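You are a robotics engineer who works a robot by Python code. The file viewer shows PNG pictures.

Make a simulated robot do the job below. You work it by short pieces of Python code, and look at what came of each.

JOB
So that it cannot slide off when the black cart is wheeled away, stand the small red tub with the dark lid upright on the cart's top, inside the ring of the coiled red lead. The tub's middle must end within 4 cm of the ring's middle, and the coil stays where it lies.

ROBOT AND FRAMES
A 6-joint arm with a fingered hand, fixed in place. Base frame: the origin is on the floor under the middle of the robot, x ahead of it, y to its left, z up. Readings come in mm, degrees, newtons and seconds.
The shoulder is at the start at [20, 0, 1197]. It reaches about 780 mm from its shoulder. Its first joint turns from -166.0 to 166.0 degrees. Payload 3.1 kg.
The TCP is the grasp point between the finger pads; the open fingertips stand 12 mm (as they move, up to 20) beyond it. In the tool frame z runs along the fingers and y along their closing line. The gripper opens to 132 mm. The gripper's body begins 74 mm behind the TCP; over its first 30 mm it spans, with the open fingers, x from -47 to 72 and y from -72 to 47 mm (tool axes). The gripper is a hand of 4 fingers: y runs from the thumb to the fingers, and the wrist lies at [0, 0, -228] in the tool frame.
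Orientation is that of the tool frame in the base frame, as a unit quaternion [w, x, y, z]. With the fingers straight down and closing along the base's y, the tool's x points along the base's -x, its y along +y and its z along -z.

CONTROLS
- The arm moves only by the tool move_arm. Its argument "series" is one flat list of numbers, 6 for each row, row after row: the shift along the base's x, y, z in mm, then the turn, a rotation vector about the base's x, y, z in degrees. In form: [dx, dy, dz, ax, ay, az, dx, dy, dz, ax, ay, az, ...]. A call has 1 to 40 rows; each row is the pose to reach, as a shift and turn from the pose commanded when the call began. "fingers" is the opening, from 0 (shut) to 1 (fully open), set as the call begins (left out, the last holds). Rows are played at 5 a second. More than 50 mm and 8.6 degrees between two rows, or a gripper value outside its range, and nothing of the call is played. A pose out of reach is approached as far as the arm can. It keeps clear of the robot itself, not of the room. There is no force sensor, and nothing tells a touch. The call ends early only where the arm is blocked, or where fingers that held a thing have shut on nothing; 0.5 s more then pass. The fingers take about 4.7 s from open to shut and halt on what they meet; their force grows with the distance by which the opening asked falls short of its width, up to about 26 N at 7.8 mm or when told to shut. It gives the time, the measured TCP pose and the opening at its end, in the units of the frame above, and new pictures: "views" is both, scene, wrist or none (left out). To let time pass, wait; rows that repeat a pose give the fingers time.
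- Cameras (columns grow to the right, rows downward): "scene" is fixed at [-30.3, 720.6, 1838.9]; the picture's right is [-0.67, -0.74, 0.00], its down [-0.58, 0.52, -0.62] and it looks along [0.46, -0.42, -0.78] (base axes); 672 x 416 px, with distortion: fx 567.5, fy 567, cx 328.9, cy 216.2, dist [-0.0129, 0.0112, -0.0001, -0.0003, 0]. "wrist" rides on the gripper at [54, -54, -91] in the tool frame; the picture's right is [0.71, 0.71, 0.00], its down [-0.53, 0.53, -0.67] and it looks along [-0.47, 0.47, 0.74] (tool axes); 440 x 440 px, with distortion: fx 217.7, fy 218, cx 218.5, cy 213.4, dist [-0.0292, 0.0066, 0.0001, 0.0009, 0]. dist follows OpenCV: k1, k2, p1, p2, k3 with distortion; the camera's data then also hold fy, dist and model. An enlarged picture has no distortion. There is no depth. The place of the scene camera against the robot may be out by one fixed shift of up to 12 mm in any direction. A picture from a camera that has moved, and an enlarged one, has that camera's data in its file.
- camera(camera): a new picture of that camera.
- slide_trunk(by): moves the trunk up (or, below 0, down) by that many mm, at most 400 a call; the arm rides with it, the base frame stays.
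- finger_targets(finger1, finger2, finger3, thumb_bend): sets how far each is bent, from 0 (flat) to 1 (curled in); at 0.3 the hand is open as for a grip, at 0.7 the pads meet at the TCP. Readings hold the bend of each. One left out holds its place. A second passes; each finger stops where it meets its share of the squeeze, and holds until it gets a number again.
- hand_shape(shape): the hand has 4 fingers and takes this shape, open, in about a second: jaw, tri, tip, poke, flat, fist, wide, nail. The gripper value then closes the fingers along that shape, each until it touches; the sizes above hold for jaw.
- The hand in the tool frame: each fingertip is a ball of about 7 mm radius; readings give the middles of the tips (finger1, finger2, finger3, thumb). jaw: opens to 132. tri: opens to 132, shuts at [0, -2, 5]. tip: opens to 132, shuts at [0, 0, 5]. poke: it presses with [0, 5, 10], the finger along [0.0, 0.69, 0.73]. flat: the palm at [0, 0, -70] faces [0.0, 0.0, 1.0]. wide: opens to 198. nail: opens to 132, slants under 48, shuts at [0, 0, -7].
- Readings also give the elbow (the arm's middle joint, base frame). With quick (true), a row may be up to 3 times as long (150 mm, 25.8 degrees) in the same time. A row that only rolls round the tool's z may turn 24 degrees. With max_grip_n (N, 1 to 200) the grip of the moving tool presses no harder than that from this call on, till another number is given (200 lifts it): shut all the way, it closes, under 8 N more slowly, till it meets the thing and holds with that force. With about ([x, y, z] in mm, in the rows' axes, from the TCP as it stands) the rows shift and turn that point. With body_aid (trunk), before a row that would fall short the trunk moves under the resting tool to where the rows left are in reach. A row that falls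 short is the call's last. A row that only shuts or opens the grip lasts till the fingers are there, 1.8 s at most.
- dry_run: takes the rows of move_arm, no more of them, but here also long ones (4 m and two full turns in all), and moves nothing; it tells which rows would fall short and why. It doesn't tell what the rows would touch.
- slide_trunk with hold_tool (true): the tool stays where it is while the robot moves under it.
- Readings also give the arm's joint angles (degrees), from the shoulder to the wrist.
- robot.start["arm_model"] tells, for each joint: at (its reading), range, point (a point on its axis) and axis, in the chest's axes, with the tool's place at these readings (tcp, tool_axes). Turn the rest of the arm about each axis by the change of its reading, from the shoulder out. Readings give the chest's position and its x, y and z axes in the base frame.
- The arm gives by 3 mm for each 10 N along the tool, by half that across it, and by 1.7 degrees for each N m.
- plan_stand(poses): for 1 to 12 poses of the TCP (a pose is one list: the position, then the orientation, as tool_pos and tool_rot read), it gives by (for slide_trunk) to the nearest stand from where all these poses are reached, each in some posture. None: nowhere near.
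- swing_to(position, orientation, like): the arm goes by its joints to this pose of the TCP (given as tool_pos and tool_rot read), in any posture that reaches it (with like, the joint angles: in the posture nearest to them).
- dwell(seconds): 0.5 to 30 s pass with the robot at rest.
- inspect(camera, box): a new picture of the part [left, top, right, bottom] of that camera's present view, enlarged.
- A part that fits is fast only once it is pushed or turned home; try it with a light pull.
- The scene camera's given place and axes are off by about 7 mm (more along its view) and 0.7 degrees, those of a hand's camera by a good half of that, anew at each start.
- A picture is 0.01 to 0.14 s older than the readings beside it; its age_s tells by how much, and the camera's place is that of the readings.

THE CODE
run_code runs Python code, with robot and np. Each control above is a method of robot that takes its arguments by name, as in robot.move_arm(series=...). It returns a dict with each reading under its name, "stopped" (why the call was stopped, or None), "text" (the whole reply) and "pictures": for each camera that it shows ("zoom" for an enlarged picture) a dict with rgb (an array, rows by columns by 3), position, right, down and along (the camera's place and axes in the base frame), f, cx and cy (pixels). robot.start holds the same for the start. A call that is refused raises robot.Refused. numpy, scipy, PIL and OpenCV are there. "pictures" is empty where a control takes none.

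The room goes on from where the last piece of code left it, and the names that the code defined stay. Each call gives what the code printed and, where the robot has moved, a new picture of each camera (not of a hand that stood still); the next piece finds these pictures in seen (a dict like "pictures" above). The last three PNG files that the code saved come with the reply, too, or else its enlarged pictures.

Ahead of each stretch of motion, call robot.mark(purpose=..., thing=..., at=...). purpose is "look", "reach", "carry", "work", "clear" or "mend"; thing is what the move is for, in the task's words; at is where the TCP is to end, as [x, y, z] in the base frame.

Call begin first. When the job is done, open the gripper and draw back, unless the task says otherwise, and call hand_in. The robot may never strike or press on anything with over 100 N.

Request:
begin()

```text
The code runs in /workdir/runs/start0.
time_s: 0.0
tool_pos: [215.0, 288.7, 1263.7]
tool_rot: [0.001, 0.0, 1.0, -0.001]
finger_gap: 131.9
shape: jaw
bend: [0.3, 0.3, 0.3, 0.3]
fingertips: [[72.5, -0.1, 5.9], [-0.5, 71.8, 5.3], [-72.8, 0.0, 5.2], [-0.3, -73.5, 5.3]]
joint angles: [-55.7, 8.8, 0.0, 82.1, 0.0, 89.1, -34.3]
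elbow: [62.2, 60.7, 1460.9]
trunk travel left (down, up): [-321.0, 64.0]
chest position: [0.7, 1.7, 1196.7]
chest axes: [[1.0, 0.0002, -0.0005], [-0.0002, 1.0, -0.0014], [0.0005, 0.0014, 1.0]]
at 0 s; pictures: scene, wrist
```

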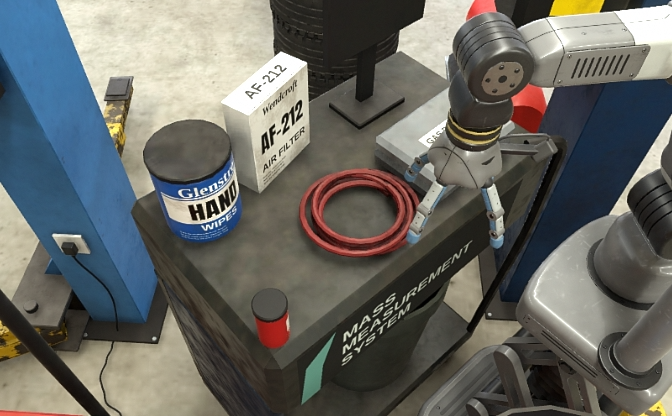

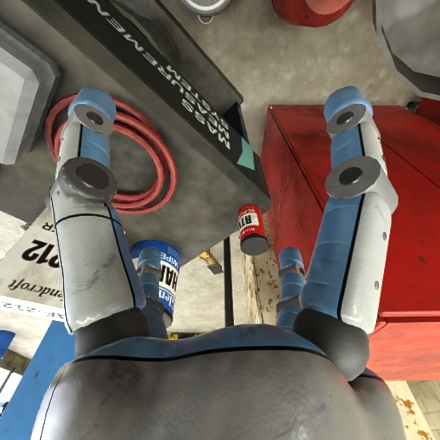

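```python
print(robot.start.keys())
for k,v in robot.start['pictures'].items():
    print(k,{a:(b if a!='rgb' else b.shape) for a,b in v.items()})
print(robot.start['arm_model'])
from PIL import Image
z1=robot.inspect(camera='scene',box=[230,275,320,365])
z2=robot.inspect(camera='scene',box=[285,150,445,275])
z3=robot.inspect(camera='wrist',box=[215,190,290,265])
for z in (z1,z2,z3):
    print({a:(b if a!='rgb' else b.shape) for a,b in z['pictures']['zoom'].items()})
```

```text
dict_keys(['stopped', 'text', 'time_s', 'tool_pos', 'tool_rot', 'finger_gap', 'shape', 'bend', 'fingertips', 'joint angles', 'elbow', 'trunk travel left (down, up)', 'chest position', 'chest axes', 'pictures', 'arm_model'])
scene {'position': array([ -30.3,  720.6, 1838.9]), 'right': array([-0.6686, -0.7436,  0.    ]), 'down': array([-0.5807,  0.5221, -0.6246]), 'along': array([ 0.4645, -0.4176, -0.7809]), 'f': 567.5, 'cx': 328.9, 'cy': 216.2, 'fy': 567.0, 'dist': array([-0.0129,  0.0112, -0.0001, -0.0003,  0.    ]), 'model': 'radial', 'age_s': 0.02, 'rgb': (416, 672, 3)}
wrist {'position': array([ 161.4,  234.3, 1354. ]), 'right': array([-7.083e-01,  7.059e-01, -3.000e-04]), 'down': array([0.5265, 0.5285, 0.666 ]), 'along': array([ 0.4704,  0.4716, -0.7459]), 'f': 217.7, 'cx': 218.5, 'cy': 213.4, 'fy': 218.0, 'dist': array([-0.0292,  0.0066,  0.0001,  0.0009,  0.    ]), 'model': 'radial', 'age_s': 0.033, 'rgb': (440, 440, 3)}
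{'at': [-55.75, 8.83, 0.0, 82.06, 0.01, 89.1, -34.27], 'range': [[-164.0, 164.0], [-84.0, 118.0], [0.0, 0.0], [2.0, 147.0], [-164.0, 164.0], [-115.0, 115.0], [-172.0, 172.0]], 'point': [[19.4, -1.4, -150.4], [19.4, -1.6, 0.7], [26.4, 8.7, 82.2], [61.6, 60.3, 267.1], [110.6, 132.2, 299.5], [214.0, 284.1, 296.9], [214.1, 284.2, 226.9]], 'axis': [[0.0005, 0.0014, -1.0], [-0.8266, 0.5629, 0.0003], [0.0, 0.0, 0.0], [-0.8266, 0.5629, 0.0003], [0.5628, 0.8265, -0.014], [-0.8265, 0.5629, 0.0005], [0.0005, 0.0016, -1.0]], 'slides': [False, False, False, False, False, False, False], 'tcp': [214.2, 284.4, 69.0], 'tool_axes': [[-1.0, -0.0002, -0.0005], [-0.0002, 1.0, 0.0016], [0.0005, 0.0016, -1.0]]}
{'position': array([ -30.3,  720.6, 1838.9]), 'right': array([-0.6686, -0.7436,  0.    ]), 'down': array([-0.5807,  0.5221, -0.6246]), 'along': array([ 0.4645, -0.4176, -0.7809]), 'f': 2615.2, 'cx': 584.6, 'cy': -271.4, 'age_s': 0.02, 'rgb': (416, 672, 3)}
{'position': array([ -30.3,  720.6, 1838.9]), 'right': array([-0.6686, -0.7436,  0.    ]), 'down': array([-0.5807,  0.5221, -0.6246]), 'along': array([ 0.4645, -0.4176, -0.7809]), 'f': 1886.6, 'cx': 215.7, 'cy': 220.2, 'age_s': 0.02, 'rgb': (416, 672, 3)}
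{'position': array([ 161.4,  234.3, 1354. ]), 'right': array([-7.083e-01,  7.059e-01, -3.000e-04]), 'down': array([0.5265, 0.5285, 0.666 ]), 'along': array([ 0.4704,  0.4716, -0.7459]), 'f': 1273.0, 'cx': 20.4, 'cy': 137.3, 'age_s': 0.033, 'rgb': (440, 440, 3)}
at 0 s; pictures: 002_zoom.png, 003_zoom.png, 004_zoom.png
```

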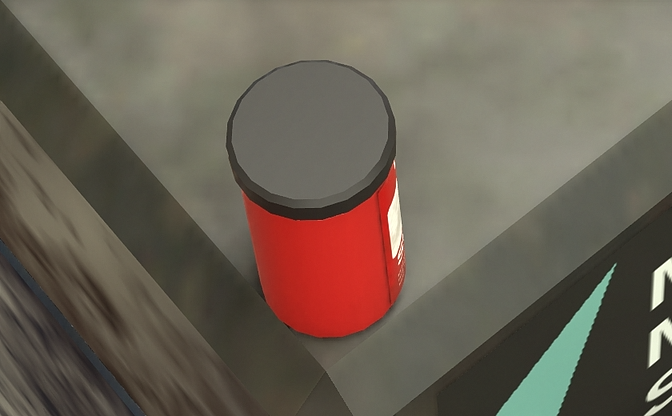

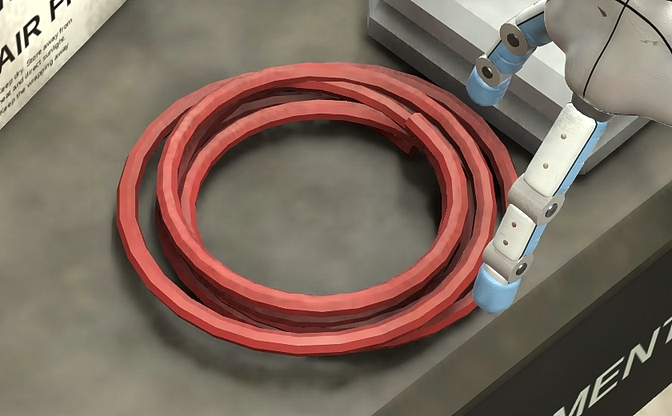

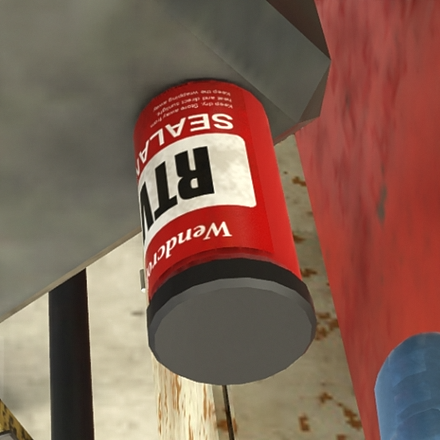

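```python
Z1,Z2,Z3=[z['pictures']['zoom'] for z in (z1,z2,z3)]
import cv2
def ray(c,u,v):
    if 'dist' in c:
        K=np.array([[c['f'],0,c['cx']],[0,c.get('fy',c['f']),c['cy']],[0,0,1.]])
        x,y=cv2.undistortPoints(np.array([[[u,v]]],float),K,np.array(c['dist']))[0,0]
    else:
        x,y=(u-c['cx'])/c['f'],(v-c['cy'])/c['f']
    d=np.array(c['along'])+x*np.array(c['right'])+y*np.array(c['down'])
    return np.array(c['position'],float),d/np.linalg.norm(d)
def tri(*rs):
    A=np.zeros((3,3));b=np.zeros(3)
    for o,d in rs:
        M=np.eye(3)-np.outer(d,d);A+=M;b+=M@o
    p=np.linalg.solve(A,b)
    return p,[float(np.linalg.norm(np.cross(p-o,d))) for o,d in rs]
def onz(c,u,v,z):
    o,d=ray(c,u,v);return o+d*(z-o[2])/d[2]
def proj(c,p):
    q=np.array(p)-c['position'];x=q@c['right']/(q@c['along']);y=q@c['down']/(q@c['along'])
    if 'dist' in c:
        k1,k2,p1,p2,k3=c['dist'];r=x*x+y*y;s=1+k1*r+k2*r*r
        x,y=x*s+2*p1*x*y+p2*(r+2*x*x),y*s+p1*(r+2*y*y)+2*p2*x*y
    return np.array([c['cx']+c['f']*x,c['cy']+c.get('fy',c['f'])*y]).T
p,e=tri(ray(Z1,311.5,130),ray(Z3,232,332));print('lid',p,e)
for c,uv in ((Z1,[(227,130),(396,130)]),(Z3,[(149,338),(317,325)])):
    a,b=[onz(c,*q,p[2]) for q in uv];print(np.linalg.norm(a-b))
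print('corner',tri(ray(Z1,327,371),ray(Z3,278,111)))
z4=robot.inspect(camera='wrist',box=[35,80,195,240]);Z4=z4['pictures']['zoom']
z5=robot.inspect(camera='wrist',box=[170,120,300,280]);Z5=z5['pictures']['zoom']
z6=robot.inspect(camera='scene',box=[120,170,460,416]);Z6=z6['pictures']['zoom']
```

```text
lid [ 339.86254541  502.42346662 1098.14612512] [5.35184243295754, 5.351842432957643]
54.59637026165001
52.083892676043504
corner (array([317.38884165, 524.65308149, 990.10201816]), [4.187349579945597, 4.187349579945596])
at 0 s; pictures: 005_zoom.png, 006_zoom.png, 007_zoom.png
```

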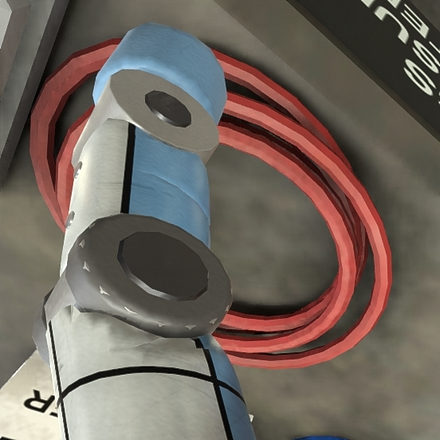

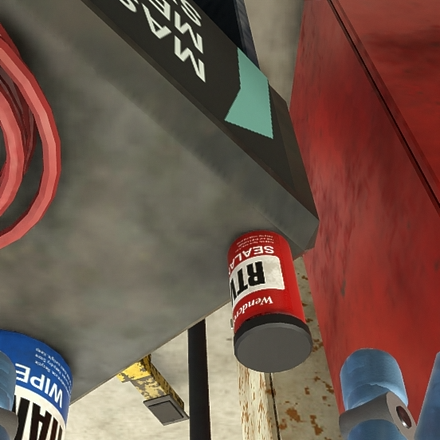

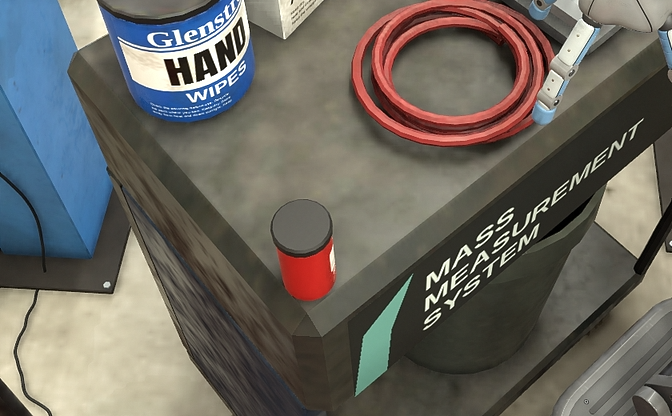

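```python
from scipy.spatial.transform import Rotation as R
def Rq(q): return R.from_quat([q[1],q[2],q[3],q[0]])
s=robot.start
tips=np.array(s['tool_pos'])+Rq(s['tool_rot']).apply(s['fingertips'])
z7=robot.inspect(camera='scene',box=[385,130,535,265]);Z7=z7['pictures']['zoom']
im=np.ascontiguousarray(Z7['rgb']).copy()
for t in tips:
    u=proj(Z7,t);print(t,u);cv2.circle(im,tuple(int(round(x)) for x in u),3,(255,0,255),-1)
Image.fromarray(im).save('a.png')
# teal corners
print(tri(ray(Z6,413,273),ray(Z5,224,120)))
print(tri(ray(Z6,367,331),ray(Z5,273,139)))
print(tri(ray(Z6,355,398),ray(Z5,268,84)))
print(tri(ray(Z6,388,368),ray(Z5,238,47)))
def circ(c,r,z,n=60):
    t=np.linspace(0,2*np.pi,n);return np.c_[c[0]+r*np.cos(t),c[1]+r*np.sin(t),np.full(n,z)]
def draw(c,cs):
    im=np.ascontiguousarray(c['rgb']).copy()
    for P in cs: cv2.polylines(im,[np.round(proj(c,P)*16).astype(np.int32)],False,(0,255,255),1,cv2.LINE_AA,4)
    return im
a=onz(Z1,311.5,130,1098);b=onz(Z3,232,332,1098);print(a,b)
i1=draw(Z1,[circ(a,26.5,1098),circ(a,25.5,1008)]);i2=draw(Z3,[circ(b,26.5,1098),circ(b,25.5,1008)])
Image.fromarray(np.hstack([i1,i2[:416]])).save('b.png')
for z in (1010,1025,1040):
    print(z,onz(Z2,320,208,z),np.linalg.norm(onz(Z2,116,210,z)-onz(Z2,525,210,z)),np.linalg.norm(onz(Z2,197,210,z)-onz(Z2,442,210,z)))
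```

```text
[ 142.51194478  288.58805522 1257.65522389] [434.51257303 356.17608043]
[ 215.51074258  360.48925742 1258.25742149] [183.61820339 343.04455124]
[ 287.81025438  288.68974562 1258.64562051] [174.54571273 158.75801406]
[ 215.31045238  215.18954762 1258.5476209 ] [406.60451929 166.84866407]
(array([291.42656671, 412.43413861, 963.67138472]), [3.8771504955259974, 3.877150495526015])
(array([289.93391587, 475.05809439, 919.20556247]), [5.2004889522776825, 5.200488952277678])
(array([291.27300799, 498.55961986, 776.65706454]), [3.2461205330648406, 3.24612053306504])
(array([290.12608998, 447.79409351, 776.4419212 ]), [5.632386347471244, 5.632386347471242])
[ 345.90162287  501.05000273 1098.        ] [ 333.57673316  500.50667033 1098.        ]
1010 [ 429.88254715  227.56065288 1010.        ] 231.11341316670044 138.44202011208213
1025 [ 421.55495853  236.4828271  1025.        ] 226.93112194037576 135.93673563665536
1040 [ 413.22736991  245.40500131 1040.        ] 222.74883071405117 133.43145116122864
at 0 s; pictures: a.png, b.png
```

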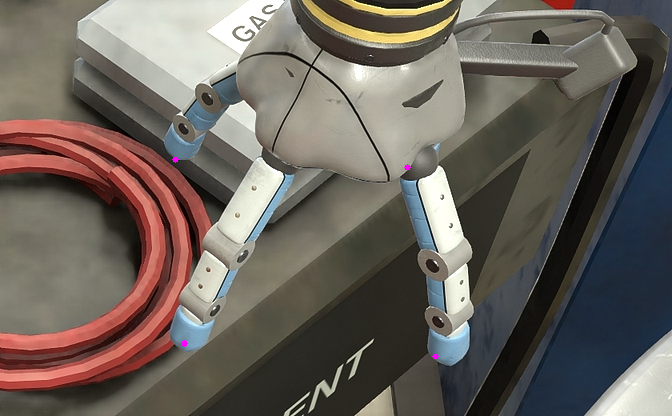

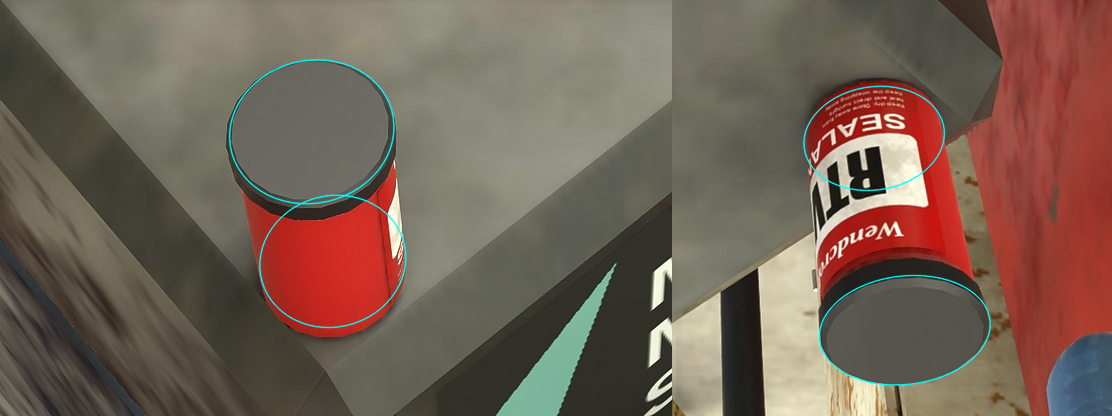

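```python
S=robot.start['pictures']['scene']
print('box',onz(S,260,193,1000),onz(S,308,141,1000),'wipes',onz(S,205,208,1000),'case',onz(S,377,160,1000),onz(S,441,203,1000))
cmd=np.array(robot.start['tool_pos'],float)
def rows_line(d,n):
    t=np.arange(1,n+1)/n;s=(1-np.cos(np.pi*t))/2
    return np.c_[np.outer(s,d),np.zeros((n,3))].ravel().tolist()
tgt=np.array([337,502,1150.])
print(robot.dry_run(series=list(tgt-cmd)+[0,0,0]+list(np.array([337,502,1060])-cmd)+[0,0,0]+list(np.array([425,238,1060])-cmd)+[0,0,0])['text'])
robot.mark(purpose='reach',thing='small red tub with the dark lid',at=[337,502,1065])
r=robot.move_arm(series=rows_line(tgt-cmd,10),fingers=0.9);cmd=tgt
print(r['text'])
```

```text
box [ 602.13861477  333.35131979 1000.        ] [ 650.09559538  168.41558043 1000.        ] wipes [ 642.38138777  435.04114558 1000.        ] case [ 512.70972133   99.38918302 1000.        ] [ 348.30770077   89.25844537 1000.        ]
would fall short: row 1, 2, 3 (row 1: the arm is stretched; short by 98.0 mm and 0.0 degrees; another posture of the arm reaches the last pose; with body_aid the robot looks for a place from which the rows are in reach)
fingertips at the last pose, as now bent (base frame): [[353.0, 236.0, 1056.0], [425.0, 308.0, 1056.0], [497.0, 236.0, 1056.0], [425.0, 163.0, 1056.0]]
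time_s: 2.1
tool_pos: [291.3, 421.5, 1192.7]
tool_rot: [0.0, 0.0, 1.0, -0.001]
finger_gap: 117.2
shape: jaw
bend: [0.34, 0.34, 0.34, 0.35]
fingertips: [[66.5, -0.4, 4.6], [0.5, 66.3, 4.7], [-65.6, 0.7, 4.9], [-0.4, -66.0, 5.2]]
joint angles: [-57.1, 60.8, 0.0, 10.0, 0.0, 109.3, -32.9]
elbow: [155.4, 213.5, 1300.5]
out of reach, approached as far as the arm can: row 6 (row 6: the arm is stretched; short by 6.0 mm and 0.0 degrees)
joints allow a turn about the tool's z of: [200.0, -140.0]
trunk travel left (down, up): [-321.0, 64.0]
chest position: [1.0, 2.1, 1196.5]
chest axes: [[1.0, 0.0, -0.0007], [0.0, 1.0, -0.0016], [0.0007, 0.0016, 1.0]]
at 2 s; pictures: scene, wrist
```

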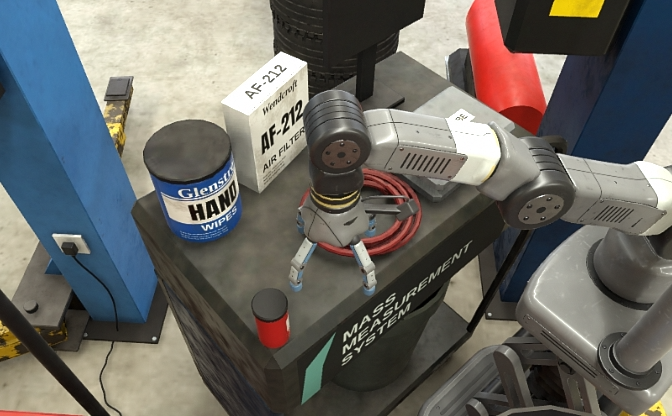

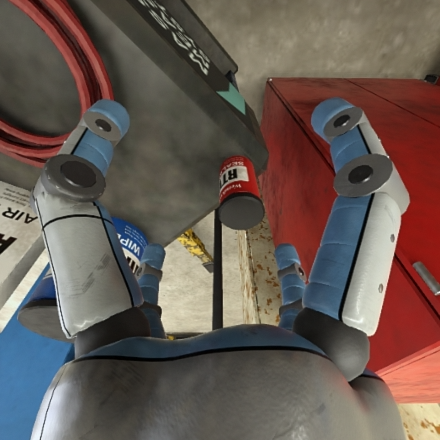

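```python
r1=r
Z8=robot.inspect(camera='wrist',box=[198,150,282,234])['pictures']['zoom']
Z9=robot.inspect(camera='scene',box=[240,200,400,360])['pictures']['zoom']
Z10=robot.inspect(camera='wrist',box=[0,0,280,280])['pictures']['zoom']
print({a:(b if a!='rgb' else b.shape) for a,b in Z8.items()})
```

```text
{'position': array([ 237.7,  368.2, 1282.6]), 'right': array([-7.077e-01,  7.065e-01, -4.000e-04]), 'down': array([0.5267, 0.5282, 0.666 ]), 'along': array([ 0.4708,  0.4711, -0.746 ]), 'f': 1136.0, 'cx': 107.1, 'cy': 332.1, 'age_s': 0.044, 'rgb': (440, 440, 3)}
at 2 s; pictures: 012_zoom.png, 013_zoom.png, 014_zoom.png
```

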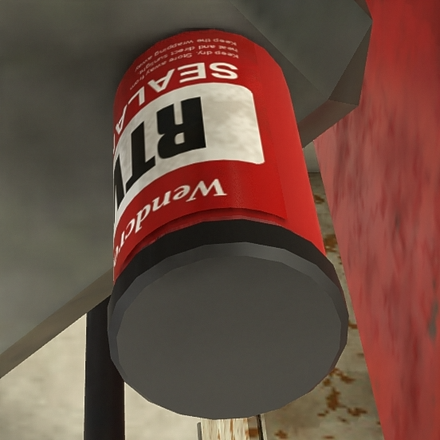

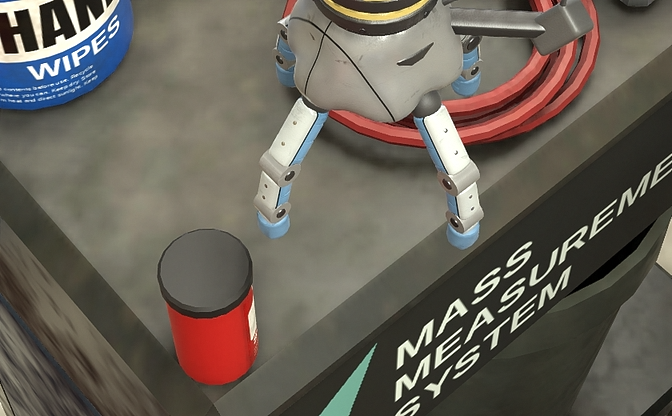

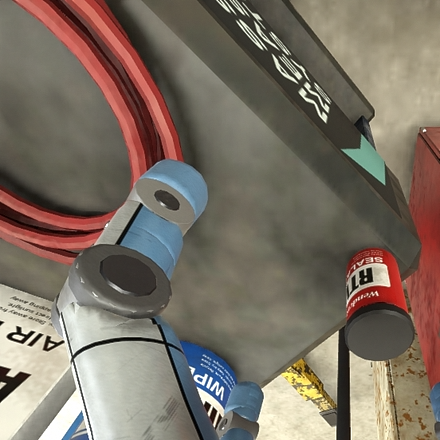

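```python
Z11=robot.inspect(camera='wrist',box=[205,70,275,140])['pictures']['zoom']
Z12=robot.inspect(camera='scene',box=[270,325,370,412])['pictures']['zoom']
def up(c,box,k):
    return np.array(Image.fromarray(c['rgb']).crop(box).resize(((box[2]-box[0])*k,(box[3]-box[1])*k),Image.BICUBIC))
def g(a): return (255*(a/255.)**0.6).astype(np.uint8)
Image.fromarray(np.hstack([g(up(Z1,(210,40,410,240),3)),g(up(Z3,(130,230,330,430),3)),g(up(Z8,(80,140,380,440),2))])).save('a.png')
Image.fromarray(Z11['rgb']).save('b.png');Image.fromarray(Z12['rgb']).save('c.png')
```

```text
at 2 s; pictures: a.png, b.png, c.png
```

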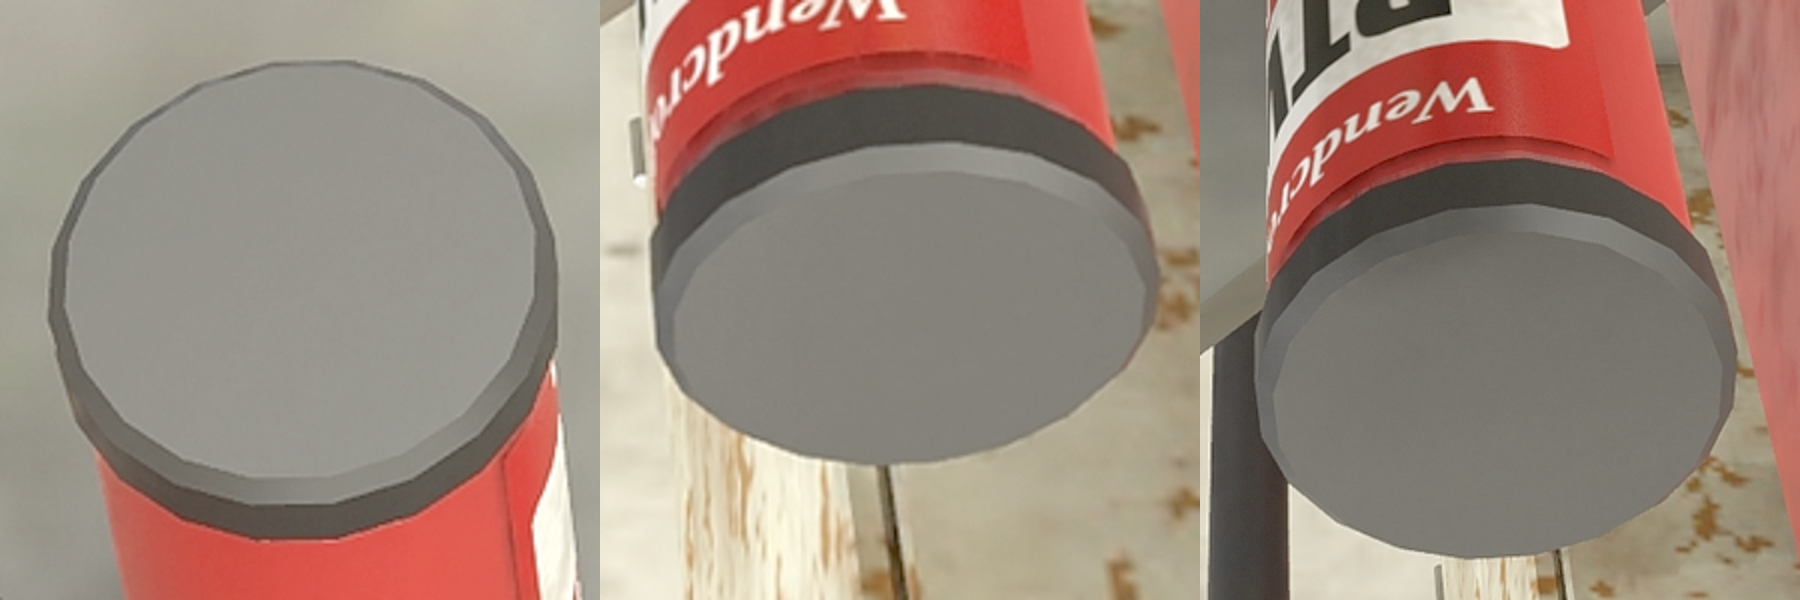

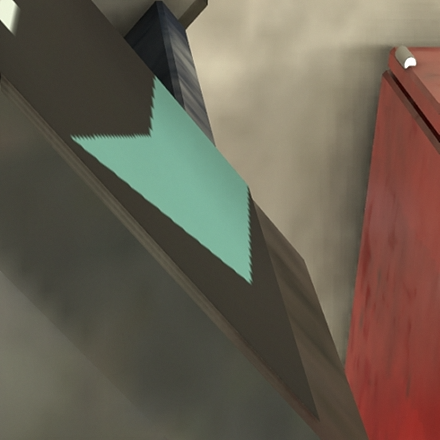

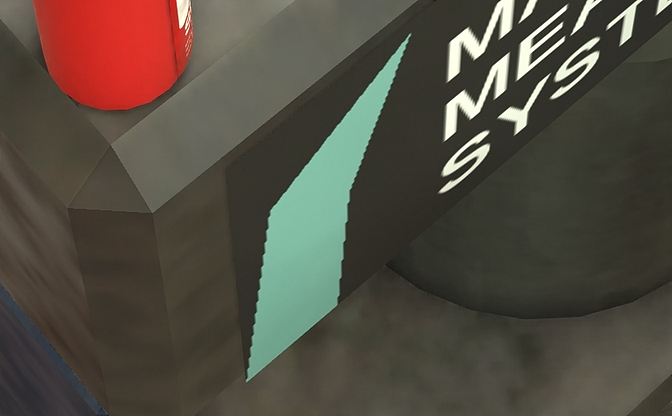

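```python
from scipy.optimize import least_squares
def adj(c,e):
    c=dict(c);M=np.array([c['right'],c['down'],c['along']]).T
    c['position']=np.array(c['position'])+M@e[:3];M=M@R.from_rotvec(np.radians(e[3:])).as_matrix()
    c['right'],c['down'],c['along']=M.T;return c
L1=[(210+u/3,40+v/3) for u,v in [(65,305),(71,235),(98,170),(146,115),(416,84),(473,119),(514,172),(535,235),(532,306),(507,370),(458,425),(394,462),(323,478),(250,476),(181,456),(122,421),(82,368)]]
L3=[(130+(u-600)/3,230+v/3) for u,v in [(674,330),(700,272),(780,206),(861,178),(930,171),(1003,177),(1065,196),(1115,231),(1140,272),(1132,345),(1070,414),(935,463),(870,464),(740,433)]]
L8=[(80+(u-1200)/2,140+v/2) for u,v in [(1273,398),(1293,340),(1335,293),(1395,256),(1464,234),(1533,231),(1602,246),(1660,278),(1702,322),(1720,375),(1712,432),(1675,485),(1615,527),(1542,553),(1466,558),(1392,541)]]
pts=[[(Z12,'s',411,33),(Z5,'w',224,120),(Z11,'w',70,137)],
[(Z12,'s',271,211),(Z5,'w',273,139),(Z11,'w',251,284)],
[(Z12,'s',246,382),(Z5,'w',268,84),(Z11,'w',248,187)],
[(Z12,'s',338,305),(Z5,'w',238,47),(Z11,'w',155,76)],
[(Z12,'s',153,212),(Z3,'w',330,59),(Z8,'w',372,22)],
[(Z12,'s',68,208),(Z3,'w',320,116),(Z8,'w',359,103)]]
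tips1=np.array(r1['tool_pos'])+Rq(r1['tool_rot']).apply(r1['fingertips'])
known=[(Z7,tips[0],447,350),(Z7,tips[1],190,335),(Z7,tips[2],181,148),(Z9,tips1[0],461,236),(Z9,tips1[1],275,226)]
def res(x):
    E={'s':x[:6],'w':x[6:12]};c=x[12:15];rad=x[15];P=x[16:].reshape(-1,3)
    o=list(x[:6]/[7,7,9,.5,.5,.5])+list(x[6:12]/[2.5,2.5,3,.3,.3,.3])
    for cam,k,L in ((Z1,'s',L1),(Z3,'w',L3),(Z8,'w',L8)):
        cc=adj(cam,E[k]);o+=[(np.linalg.norm(onz(cc,u,v,c[2])-c)-rad)/0.8 for u,v in L]
    for p,ob in zip(P,pts):
        for cam,k,u,v in ob: o+=list((proj(adj(cam,E[k]),p)-[u,v])/(cam['f']*0.0017))
    for cam,p,u,v in known: o+=list((proj(adj(cam,E['s']),p)-[u,v])/4)
    return np.array(o)
x0=np.r_[np.zeros(12),338,504,1096,25,np.ravel([tri(*[ray(c,u,v) for c,k,u,v in ob])[0] for ob in pts])]
f=least_squares(res,x0);x=f.x;sd=np.sqrt(np.diag(np.linalg.inv(f.jac.T@f.jac)))
np.set_printoptions(precision=2,suppress=True)
print(f.cost,x[:6],x[6:12],x[12:16],sd[12:16]);print(x[16:].reshape(-1,3));print(f.fun[-10:])
Es,Ew=x[:6],x[6:12];lid=x[12:15]
ims=[draw(adj(c,e),[circ(lid,x[15],lid[2]),circ(lid,25.5,lid[2]-95)])[:416] for c,e in ((Z1,Es),(Z3,Ew),(Z8,Ew))]
Image.fromarray(np.hstack(ims)).save('a.png')
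print('cart corner',tri(ray(adj(Z1,Es),327,371),ray(adj(Z3,Ew),285,113),ray(adj(Z8,Ew),329,98)))
```

```text
14.155794298062832 [-1.94  1.84 11.54 -0.28  0.05 -0.57] [-2.42 -0.42 -4.9  -0.56 -0.08  0.17] [ 339.76  504.57 1100.42   24.86] [1.64 1.48 2.85 0.17]
[[292.13 413.95 960.77]
 [291.46 480.66 910.75]
 [290.74 497.24 780.03]
 [290.88 450.4  771.48]
 [292.78 528.55 980.17]
 [311.83 547.92 980.77]]
[-0.54 -0.06  0.02 -0.27  0.28 -0.24  0.55 -0.22  0.58 -0.04]
cart corner (array([313.83, 527.56, 996.44]), [0.5628398507032704, 2.7205960603914, 3.0709981332843386])
at 2 s; pictures: a.png
```

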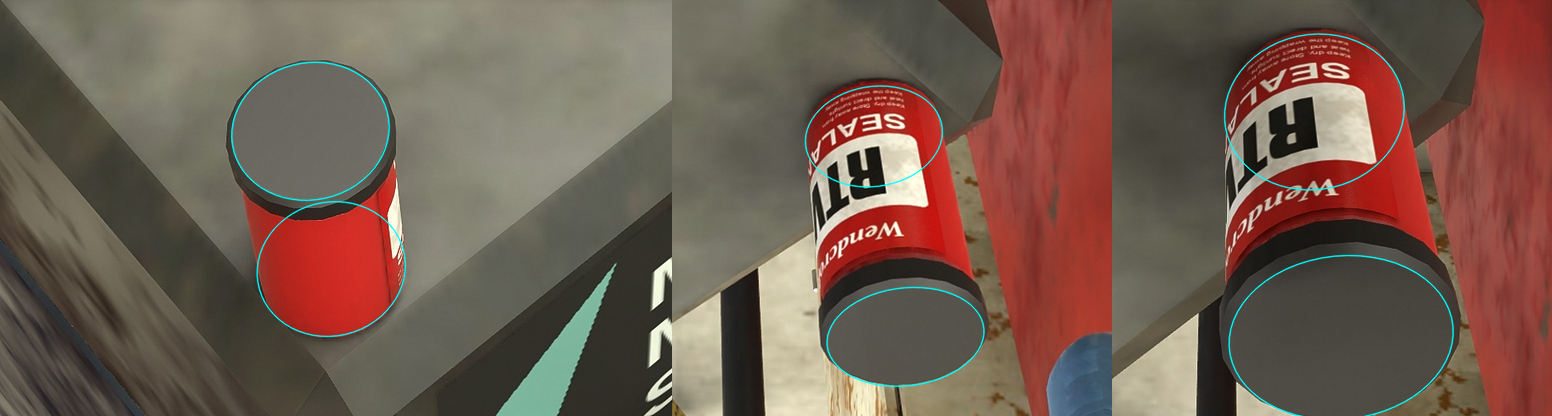

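```python
print(robot.dry_run(series=[0,0,-20,0,0,0])['text'])
R0=Rq([0,0,1,0])
def Rtool(az,th):
    u=np.array([np.cos(np.radians(az)),np.sin(np.radians(az))])
    return R.from_rotvec(np.radians(th)*np.array([u[1],-u[0],0]))*R.from_euler('z',az-45,degrees=True)*R0
cur=np.array(r1['tool_pos'])
for th in (14,16,18):
    Rg=Rtool(57.6,th);zt=Rg.apply([0,0,1]);G=np.array([339.8,504.6,1066])-5*zt
    rv=list((Rg*R0.inv()).as_rotvec(degrees=True))
    ser=[]
    for p in (G-55*zt,G,G+[0,0,30],G+[0,-20,70],np.array([420,245,1140]),np.array([420,245,1066])): ser+=list(p-cur)+rv
    print(th,G,robot.dry_run(series=ser)['text'])
Z2a=adj(Z2,Es)
for z in (1002,1020,1040): print(z,onz(Z2a,320,208,z))
```

```text
every row is in reach
fingertips at the last pose, as now bent (base frame): [[226.0, 421.0, 1167.0], [292.0, 487.0, 1167.0], [358.0, 421.0, 1167.0], [292.0, 355.0, 1167.0]]
14 [ 339.15  503.58 1070.85] would fall short: row 3 (row 3: the arm is stretched; short by 20.0 mm and 0.0 degrees; another posture of the arm reaches the last pose; with body_aid the robot looks for a place from which the rows are in reach)
fingertips at the last pose, as now bent (base frame): [[358.0, 232.0, 1049.0], [406.0, 309.0, 1071.0], [485.0, 259.0, 1071.0], [436.0, 182.0, 1049.0]]
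16 [ 339.06  503.44 1070.81] every row is in reach
fingertips at the last pose, as now bent (base frame): [[358.0, 233.0, 1047.0], [406.0, 309.0, 1073.0], [485.0, 259.0, 1073.0], [437.0, 183.0, 1047.0]]
18 [ 338.97  503.3  1070.76] every row is in reach
fingertips at the last pose, as now bent (base frame): [[358.0, 233.0, 1046.0], [406.0, 308.0, 1075.0], [485.0, 258.0, 1075.0], [437.0, 183.0, 1046.0]]
1002 [ 429.45  229.76 1002.  ]
1020 [ 419.56  240.39 1020.  ]
1040 [ 408.57  252.21 1040.  ]
at 2 s; pictures: scene, wrist
```

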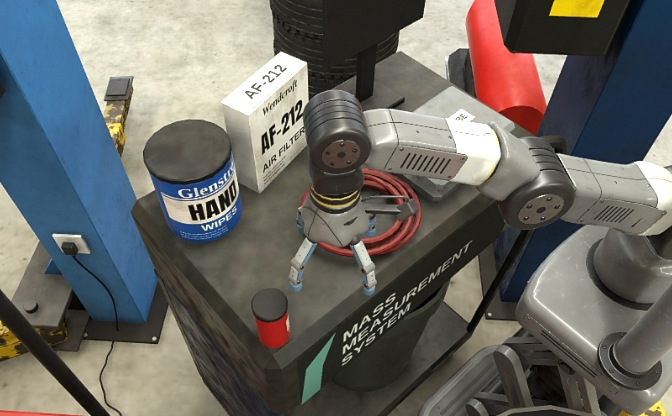

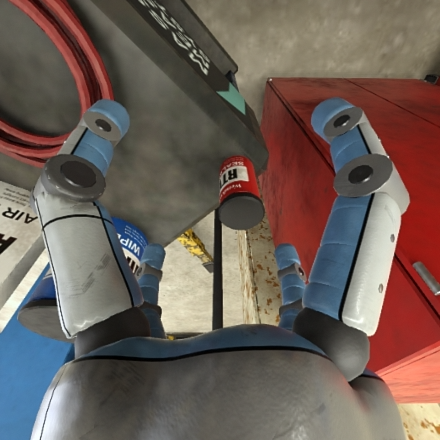

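```python
Rg=Rtool(57.6,17);zt=Rg.apply([0,0,1]);G=np.array([339.8,504.6,1066])-5*zt
def bez(P,s):
    P=[np.array(p,float) for p in P]
    while len(P)>1: P=[a*(1-s)+b*s for a,b in zip(P,P[1:])]
    return P[0]
ease=lambda t:(1-np.cos(np.pi*np.clip(t,0,1)))/2
end=G-28*zt;rv=(Rg*R0.inv()).as_rotvec(degrees=True);n=10;ser=[];mins=[]
for i in range(1,n+1):
    p=bez([cur,G-95*zt,end],ease(i/n));q=rv*ease(i/(n-3))
    ser+=list(p-cur)+list(q)
    T=p+(R.from_rotvec(q,degrees=True)*R0).apply([[56,0,5],[0,56,5],[-56,0,5],[0,-56,5]])
    mins.append(min(np.hypot(max(0,np.linalg.norm(t[:2]-lid[:2])-27),max(0,t[2]-lid[2])) for t in T))
d=robot.dry_run(series=ser)['text'];print(np.array(mins),d)
if d.startswith('every row') and min(mins)>20:
    robot.mark(purpose='reach',thing='small red tub with the dark lid',at=G.tolist())
    r2=robot.move_arm(series=ser,fingers=0.75);cmd=end;print(r2['text'])
    Z13=robot.inspect(camera='wrist',box=[130,110,310,290])['pictures']['zoom']
    Z14=robot.inspect(camera='scene',box=[200,240,350,370])['pictures']['zoom']
```

```text
[90.28 85.92 79.17 70.08 58.61 45.72 33.6  25.6  23.02 22.84] every row is in reach
fingertips at the last pose, as now bent (base frame): [[273.0, 485.0, 1078.0], [320.0, 560.0, 1105.0], [399.0, 510.0, 1105.0], [351.0, 435.0, 1078.0]]
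time_s: 5.2
tool_pos: [335.3, 496.1, 1097.9]
tool_rot: [0.094, -0.109, 0.983, 0.116]
finger_gap: 97.9
shape: jaw
bend: [0.4, 0.4, 0.4, 0.41]
fingertips: [[55.6, 0.2, 6.0], [-0.7, 55.9, 5.7], [-56.2, -0.1, 6.2], [0.0, -56.0, 4.8]]
joint angles: [-57.6, 55.3, 0.0, 43.4, 0.1, 64.2, -45.1]
elbow: [151.6, 206.9, 1322.7]
joints allow a turn about the tool's z of: [210.0, -120.0]
trunk travel left (down, up): [-321.0, 64.0]
chest position: [1.8, 2.5, 1194.6]
chest axes: [[1.0, 0.0, -0.0008], [0.0, 1.0, -0.0019], [0.0008, 0.0019, 1.0]]
at 5 s; pictures: scene, wrist, 024_zoom.png, 025_zoom.png
```

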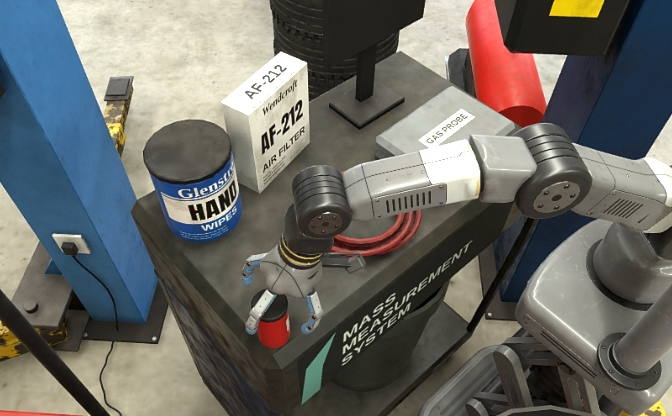

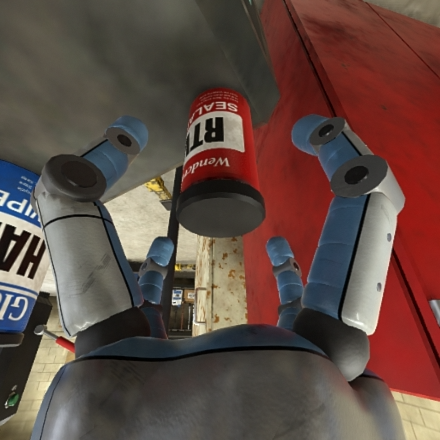

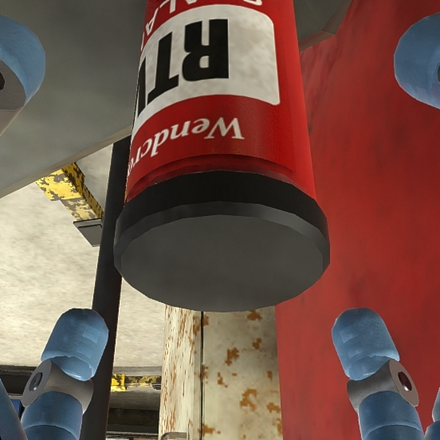

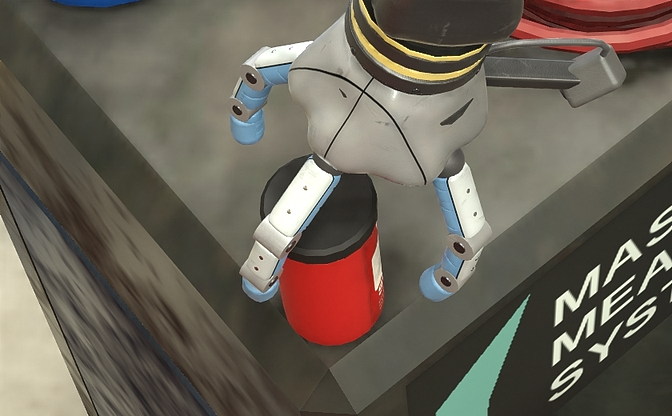

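```python
tips2=np.array(r2['tool_pos'])+Rq(r2['tool_rot']).apply(r2['fingertips'])
W2=seen['wrist']
ims=[]
for c,e in ((Z13,Ew),(W2,Ew),(Z14,Es)):
    c=adj(c,e);im=draw(c,[circ(lid,x[15],lid[2]),circ(lid,25.5,lid[2]-98)])
    for t in tips2: cv2.circle(im,tuple(int(round(v)) for v in proj(c,t)),3,(255,0,255),-1)
    ims.append(im[:416])
Image.fromarray(np.hstack(ims)).save('a.png')
```

```text
at 5 s; pictures: a.png
```

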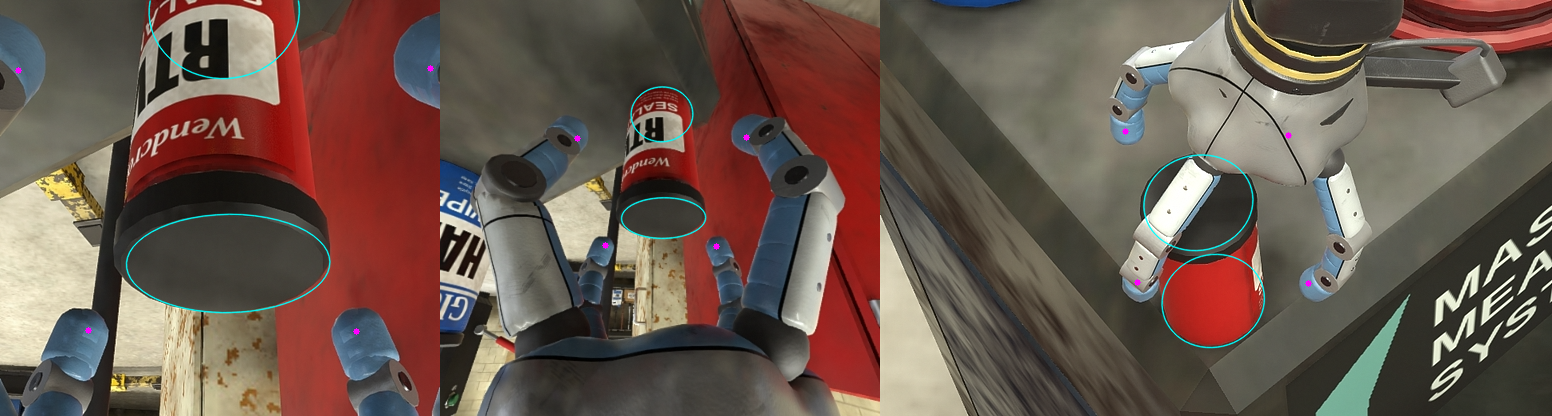

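```python
robot.mark(purpose='reach',thing='small red tub with the dark lid',at=G.tolist())
robot.move_arm(series=rows_line(G-cmd,4),fingers=0.6);cmd=G.copy()
r3=robot.move_arm(series=[0]*6,fingers=0,max_grip_n=15);print(r3['text'])
Z15=robot.inspect(camera='wrist',box=[100,90,340,330])['pictures']['zoom']
Z16=robot.inspect(camera='scene',box=[200,240,350,370])['pictures']['zoom']
ims=[draw(adj(c,e),[circ(lid,x[15],lid[2]),circ(lid,25.5,lid[2]-98)])[:416] for c,e in ((Z15,Ew),(Z16,Es))]
Image.fromarray(np.hstack(ims)).save('a.png')
```

```text
time_s: 8.4
tool_pos: [339.6, 501.8, 1070.3]
tool_rot: [0.093, -0.109, 0.983, 0.115]
finger_gap: 45.7
shape: jaw
bend: [0.57, 0.56, 0.57, 0.56]
fingertips: [[29.3, 0.3, 4.8], [0.2, 29.6, 4.9], [-28.7, 0.7, 5.3], [-0.3, -27.7, 5.1]]
joint angles: [-57.5, 59.5, 0.0, 41.1, 0.1, 62.3, -45.3]
elbow: [155.1, 214.6, 1302.7]
joints allow a turn about the tool's z of: [210.0, -120.0]
trunk travel left (down, up): [-321.0, 64.0]
chest position: [1.9, 2.5, 1194.6]
chest axes: [[1.0, 0.0, -0.0009], [0.0, 1.0, -0.002], [0.0009, 0.002, 1.0]]
at 8 s; pictures: scene, wrist, a.png
```

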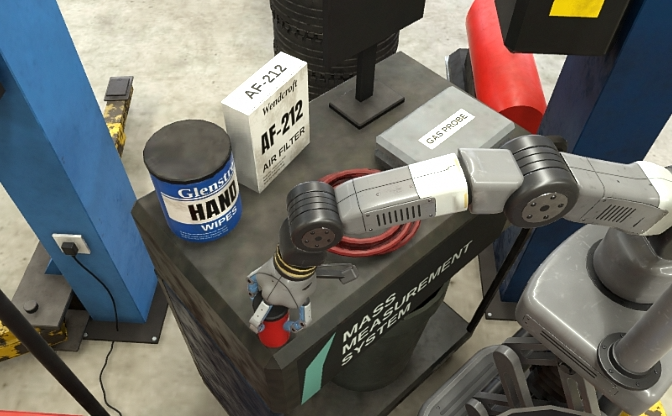

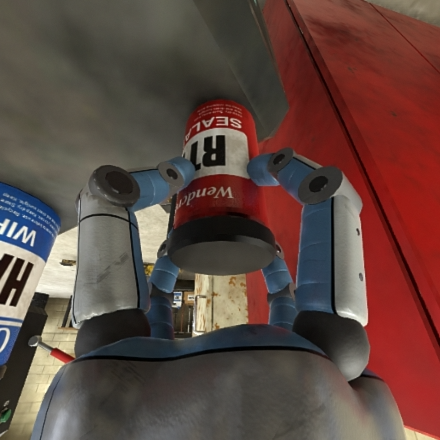

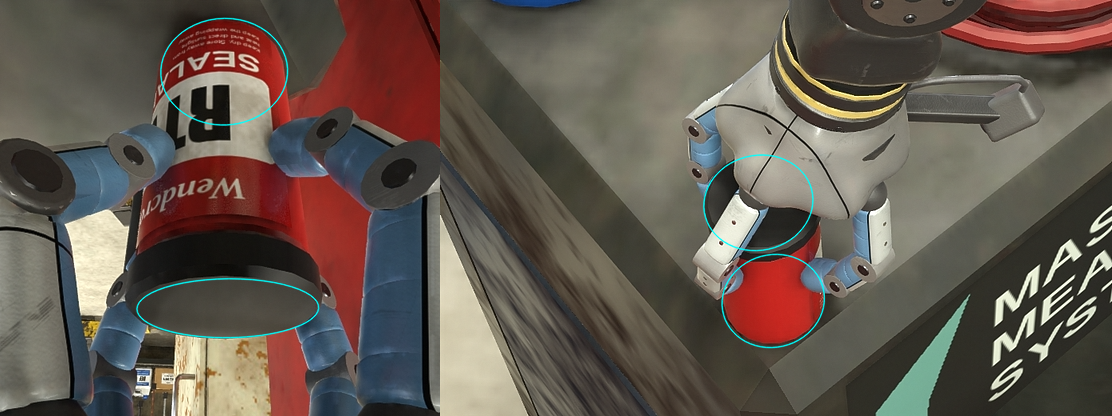

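```python
cams=[adj(Z2,Es),adj(Z4,Ew),adj(Z10,Ew)]
inner=[[(197,210),(215,165),(260,133),(320,120),(380,132),(430,165),(441,205),(425,250),(380,283),(320,294),(260,284),(215,252)],
       [(222,147),(270,170),(310,205),(335,250),(335,285),(305,308),(260,317),(225,312)],
       [(25,0),(70,50),(110,115),(132,170),(125,200),(80,216),(35,207),(0,188)]]
outer=[[(117,205),(135,145),(190,92),(300,63),(400,72),(470,110),(515,175),(450,325),(320,355),(220,337),(150,287)],
       [(32,130),(50,80),(100,43),(230,48),(300,95),(355,175),(391,260),(375,325),(320,362),(260,368)],
       [(113,0),(150,55),(175,120),(60,262),(0,243)]]
def rs(y):
    o=[]
    for c,I,O in zip(cams,inner,outer):
        o+=[np.linalg.norm(onz(c,u,v,y[2])[:2]-y[:2])-y[3] for u,v in I]+[np.linalg.norm(onz(c,u,v,y[2])[:2]-y[:2])-y[4] for u,v in O]
    return o
ff=least_squares(rs,[420,240,1025,66,112]);y=ff.x;print(y,np.std(ff.fun))
Image.fromarray(np.hstack([draw(c,[circ(y,y[3],y[2]),circ(y,y[4],y[2]),circ(y,26,1002)])[:416] for c in cams])).save('a.png')
```

```text
[ 420.25  240.14 1026.26   64.54  109.01] 4.019922788318486
at 8 s; pictures: a.png
```

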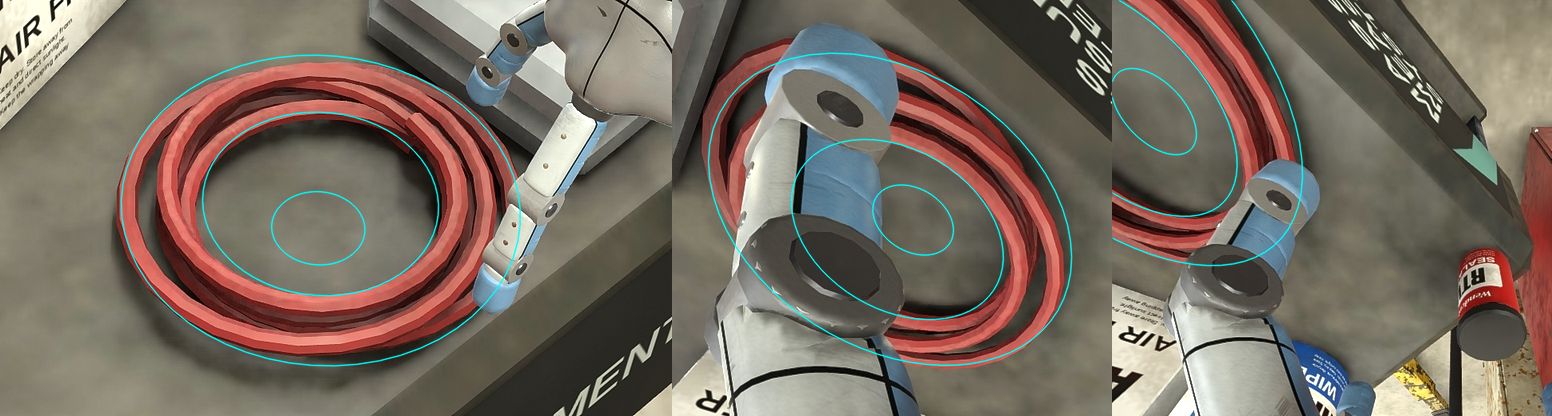

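```python
ring=y[:2].copy()
D=np.r_[ring-lid[:2],0];Pl=G+D
ctrl=[[0,0,0],[-3,-6,95],[0.15*D[0],0.25*D[1],95],[D[0],D[1],105],[D[0],D[1],125],[D[0],D[1],20]]
n=18;path=np.array([bez(ctrl,ease(i/n)) for i in range(1,n+1)])
dist=np.linalg.norm(path[:,:2]-D[:2],axis=1);print(np.c_[dist,path[:,2]].T)
ser=np.c_[path,np.zeros((n,3))].ravel().tolist()
d=robot.dry_run(series=ser)['text'];print(d,np.linalg.norm(np.diff(path,axis=0),axis=1).max())
if d.startswith('every row') and path[(dist>25)&(dist<150),2].min()>70:
    robot.mark(purpose='carry',thing='small red tub with the dark lid',at=Pl.tolist())
    r4=robot.move_arm(series=ser);cmd=G+path[-1];print(r4['text'])
    Z17=robot.inspect(camera='wrist',box=[100,90,340,330])['pictures']['zoom']
    Z18=robot.inspect(camera='scene',box=[280,120,450,270])['pictures']['zoom']
    l2=lid+np.array(r4['tool_pos'])-r3['tool_pos']
    ims=[draw(adj(c,e),[circ(l2,x[15],l2[2]),circ(l2,25.5,l2[2]-98)])[:416] for c,e in ((Z17,Ew),(Z18,Es))]
    Image.fromarray(np.hstack(ims)).save('a.png')
```

```text
[[276.19 275.13 271.99 264.71 250.82 228.3  196.75 158.13 116.62  77.5
   45.37  22.69   9.25   2.85   0.57   0.06   0.     0.  ]
 [  3.55  13.49  27.86  44.15  59.98  73.7   84.57  92.48  97.5   99.44
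   97.71  91.61  80.9   66.34  49.95  34.73  23.92  20.  ]]
every row is in reach
fingertips at the last pose, as now bent (base frame): [[393.0, 234.0, 1079.0], [414.0, 268.0, 1091.0], [449.0, 245.0, 1091.0], [427.0, 213.0, 1079.0]] 41.80897621312634
time_s: 12.3
tool_pos: [419.9, 237.3, 1089.3]
tool_rot: [0.093, -0.109, 0.983, 0.116]
finger_gap: 45.7
shape: jaw
bend: [0.57, 0.56, 0.57, 0.56]
fingertips: [[29.3, 0.3, 4.8], [0.2, 29.6, 4.9], [-28.7, 0.7, 5.3], [-0.3, -27.7, 5.1]]
joint angles: [-26.3, 27.8, 0.0, 94.1, 12.7, 44.1, -84.4]
elbow: [162.0, 71.0, 1420.1]
joints allow a turn about the tool's z of: [250.0, -80.0]
trunk travel left (down, up): [-321.0, 64.0]
chest position: [0.7, 1.7, 1197.0]
chest axes: [[1.0, 0.0, -0.0012], [0.0, 1.0, -0.0013], [0.0012, 0.0013, 1.0]]
at 12 s; pictures: scene, wrist, a.png
```

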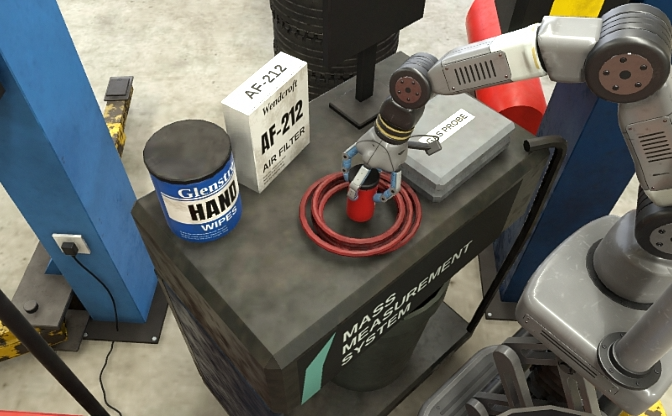

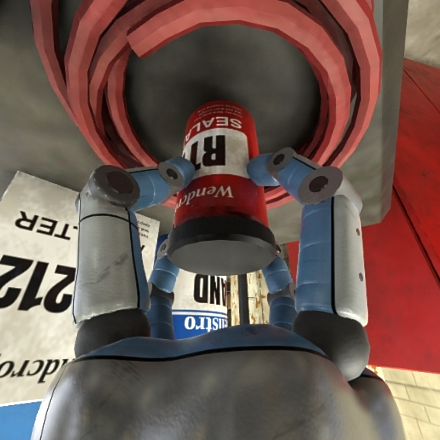

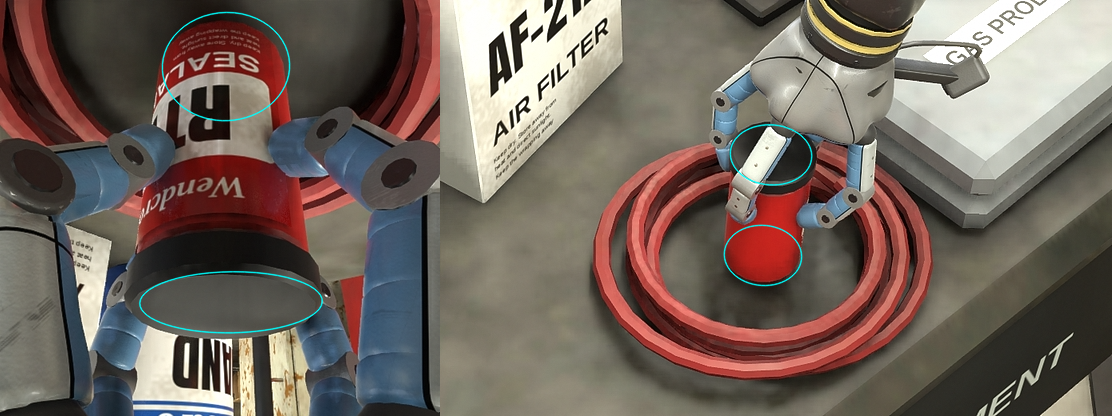

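```python
print('lead end',tri(ray(adj(Z2,Es),413,117),ray(adj(seen['wrist'],Ew),130,43)))
robot.mark(purpose='carry',thing='small red tub with the dark lid',at=Pl.tolist())
r5=robot.move_arm(series=rows_line(np.array([0,0,-20.7]),5));cmd=cmd+[0,0,-20.7];print(r5['text'])
Z19=robot.inspect(camera='wrist',box=[150,60,290,200])['pictures']['zoom']
Z20=robot.inspect(camera='scene',box=[310,160,420,250])['pictures']['zoom']
```

```text
lead end (array([ 424.68,  165.39, 1036.09]), [0.7534827172796913, 0.7534827172798365])
time_s: 13.6
tool_pos: [420.7, 238.8, 1069.2]
tool_rot: [0.093, -0.109, 0.983, 0.116]
finger_gap: 45.8
shape: jaw
bend: [0.57, 0.56, 0.57, 0.56]
fingertips: [[29.3, 0.3, 4.8], [0.2, 29.6, 4.9], [-28.7, 0.7, 5.3], [-0.3, -27.7, 5.1]]
joint angles: [-26.4, 29.7, 0.0, 95.5, 13.5, 40.8, -85.4]
elbow: [167.1, 75.4, 1416.0]
joints allow a turn about the tool's z of: [250.0, -80.0]
trunk travel left (down, up): [-321.0, 64.0]
chest position: [0.7, 1.7, 1197.0]
chest axes: [[1.0, 0.0, -0.0013], [0.0, 1.0, -0.0013], [0.0013, 0.0013, 1.0]]
at 14 s; pictures: scene, wrist, 038_zoom.png, 039_zoom.png
```

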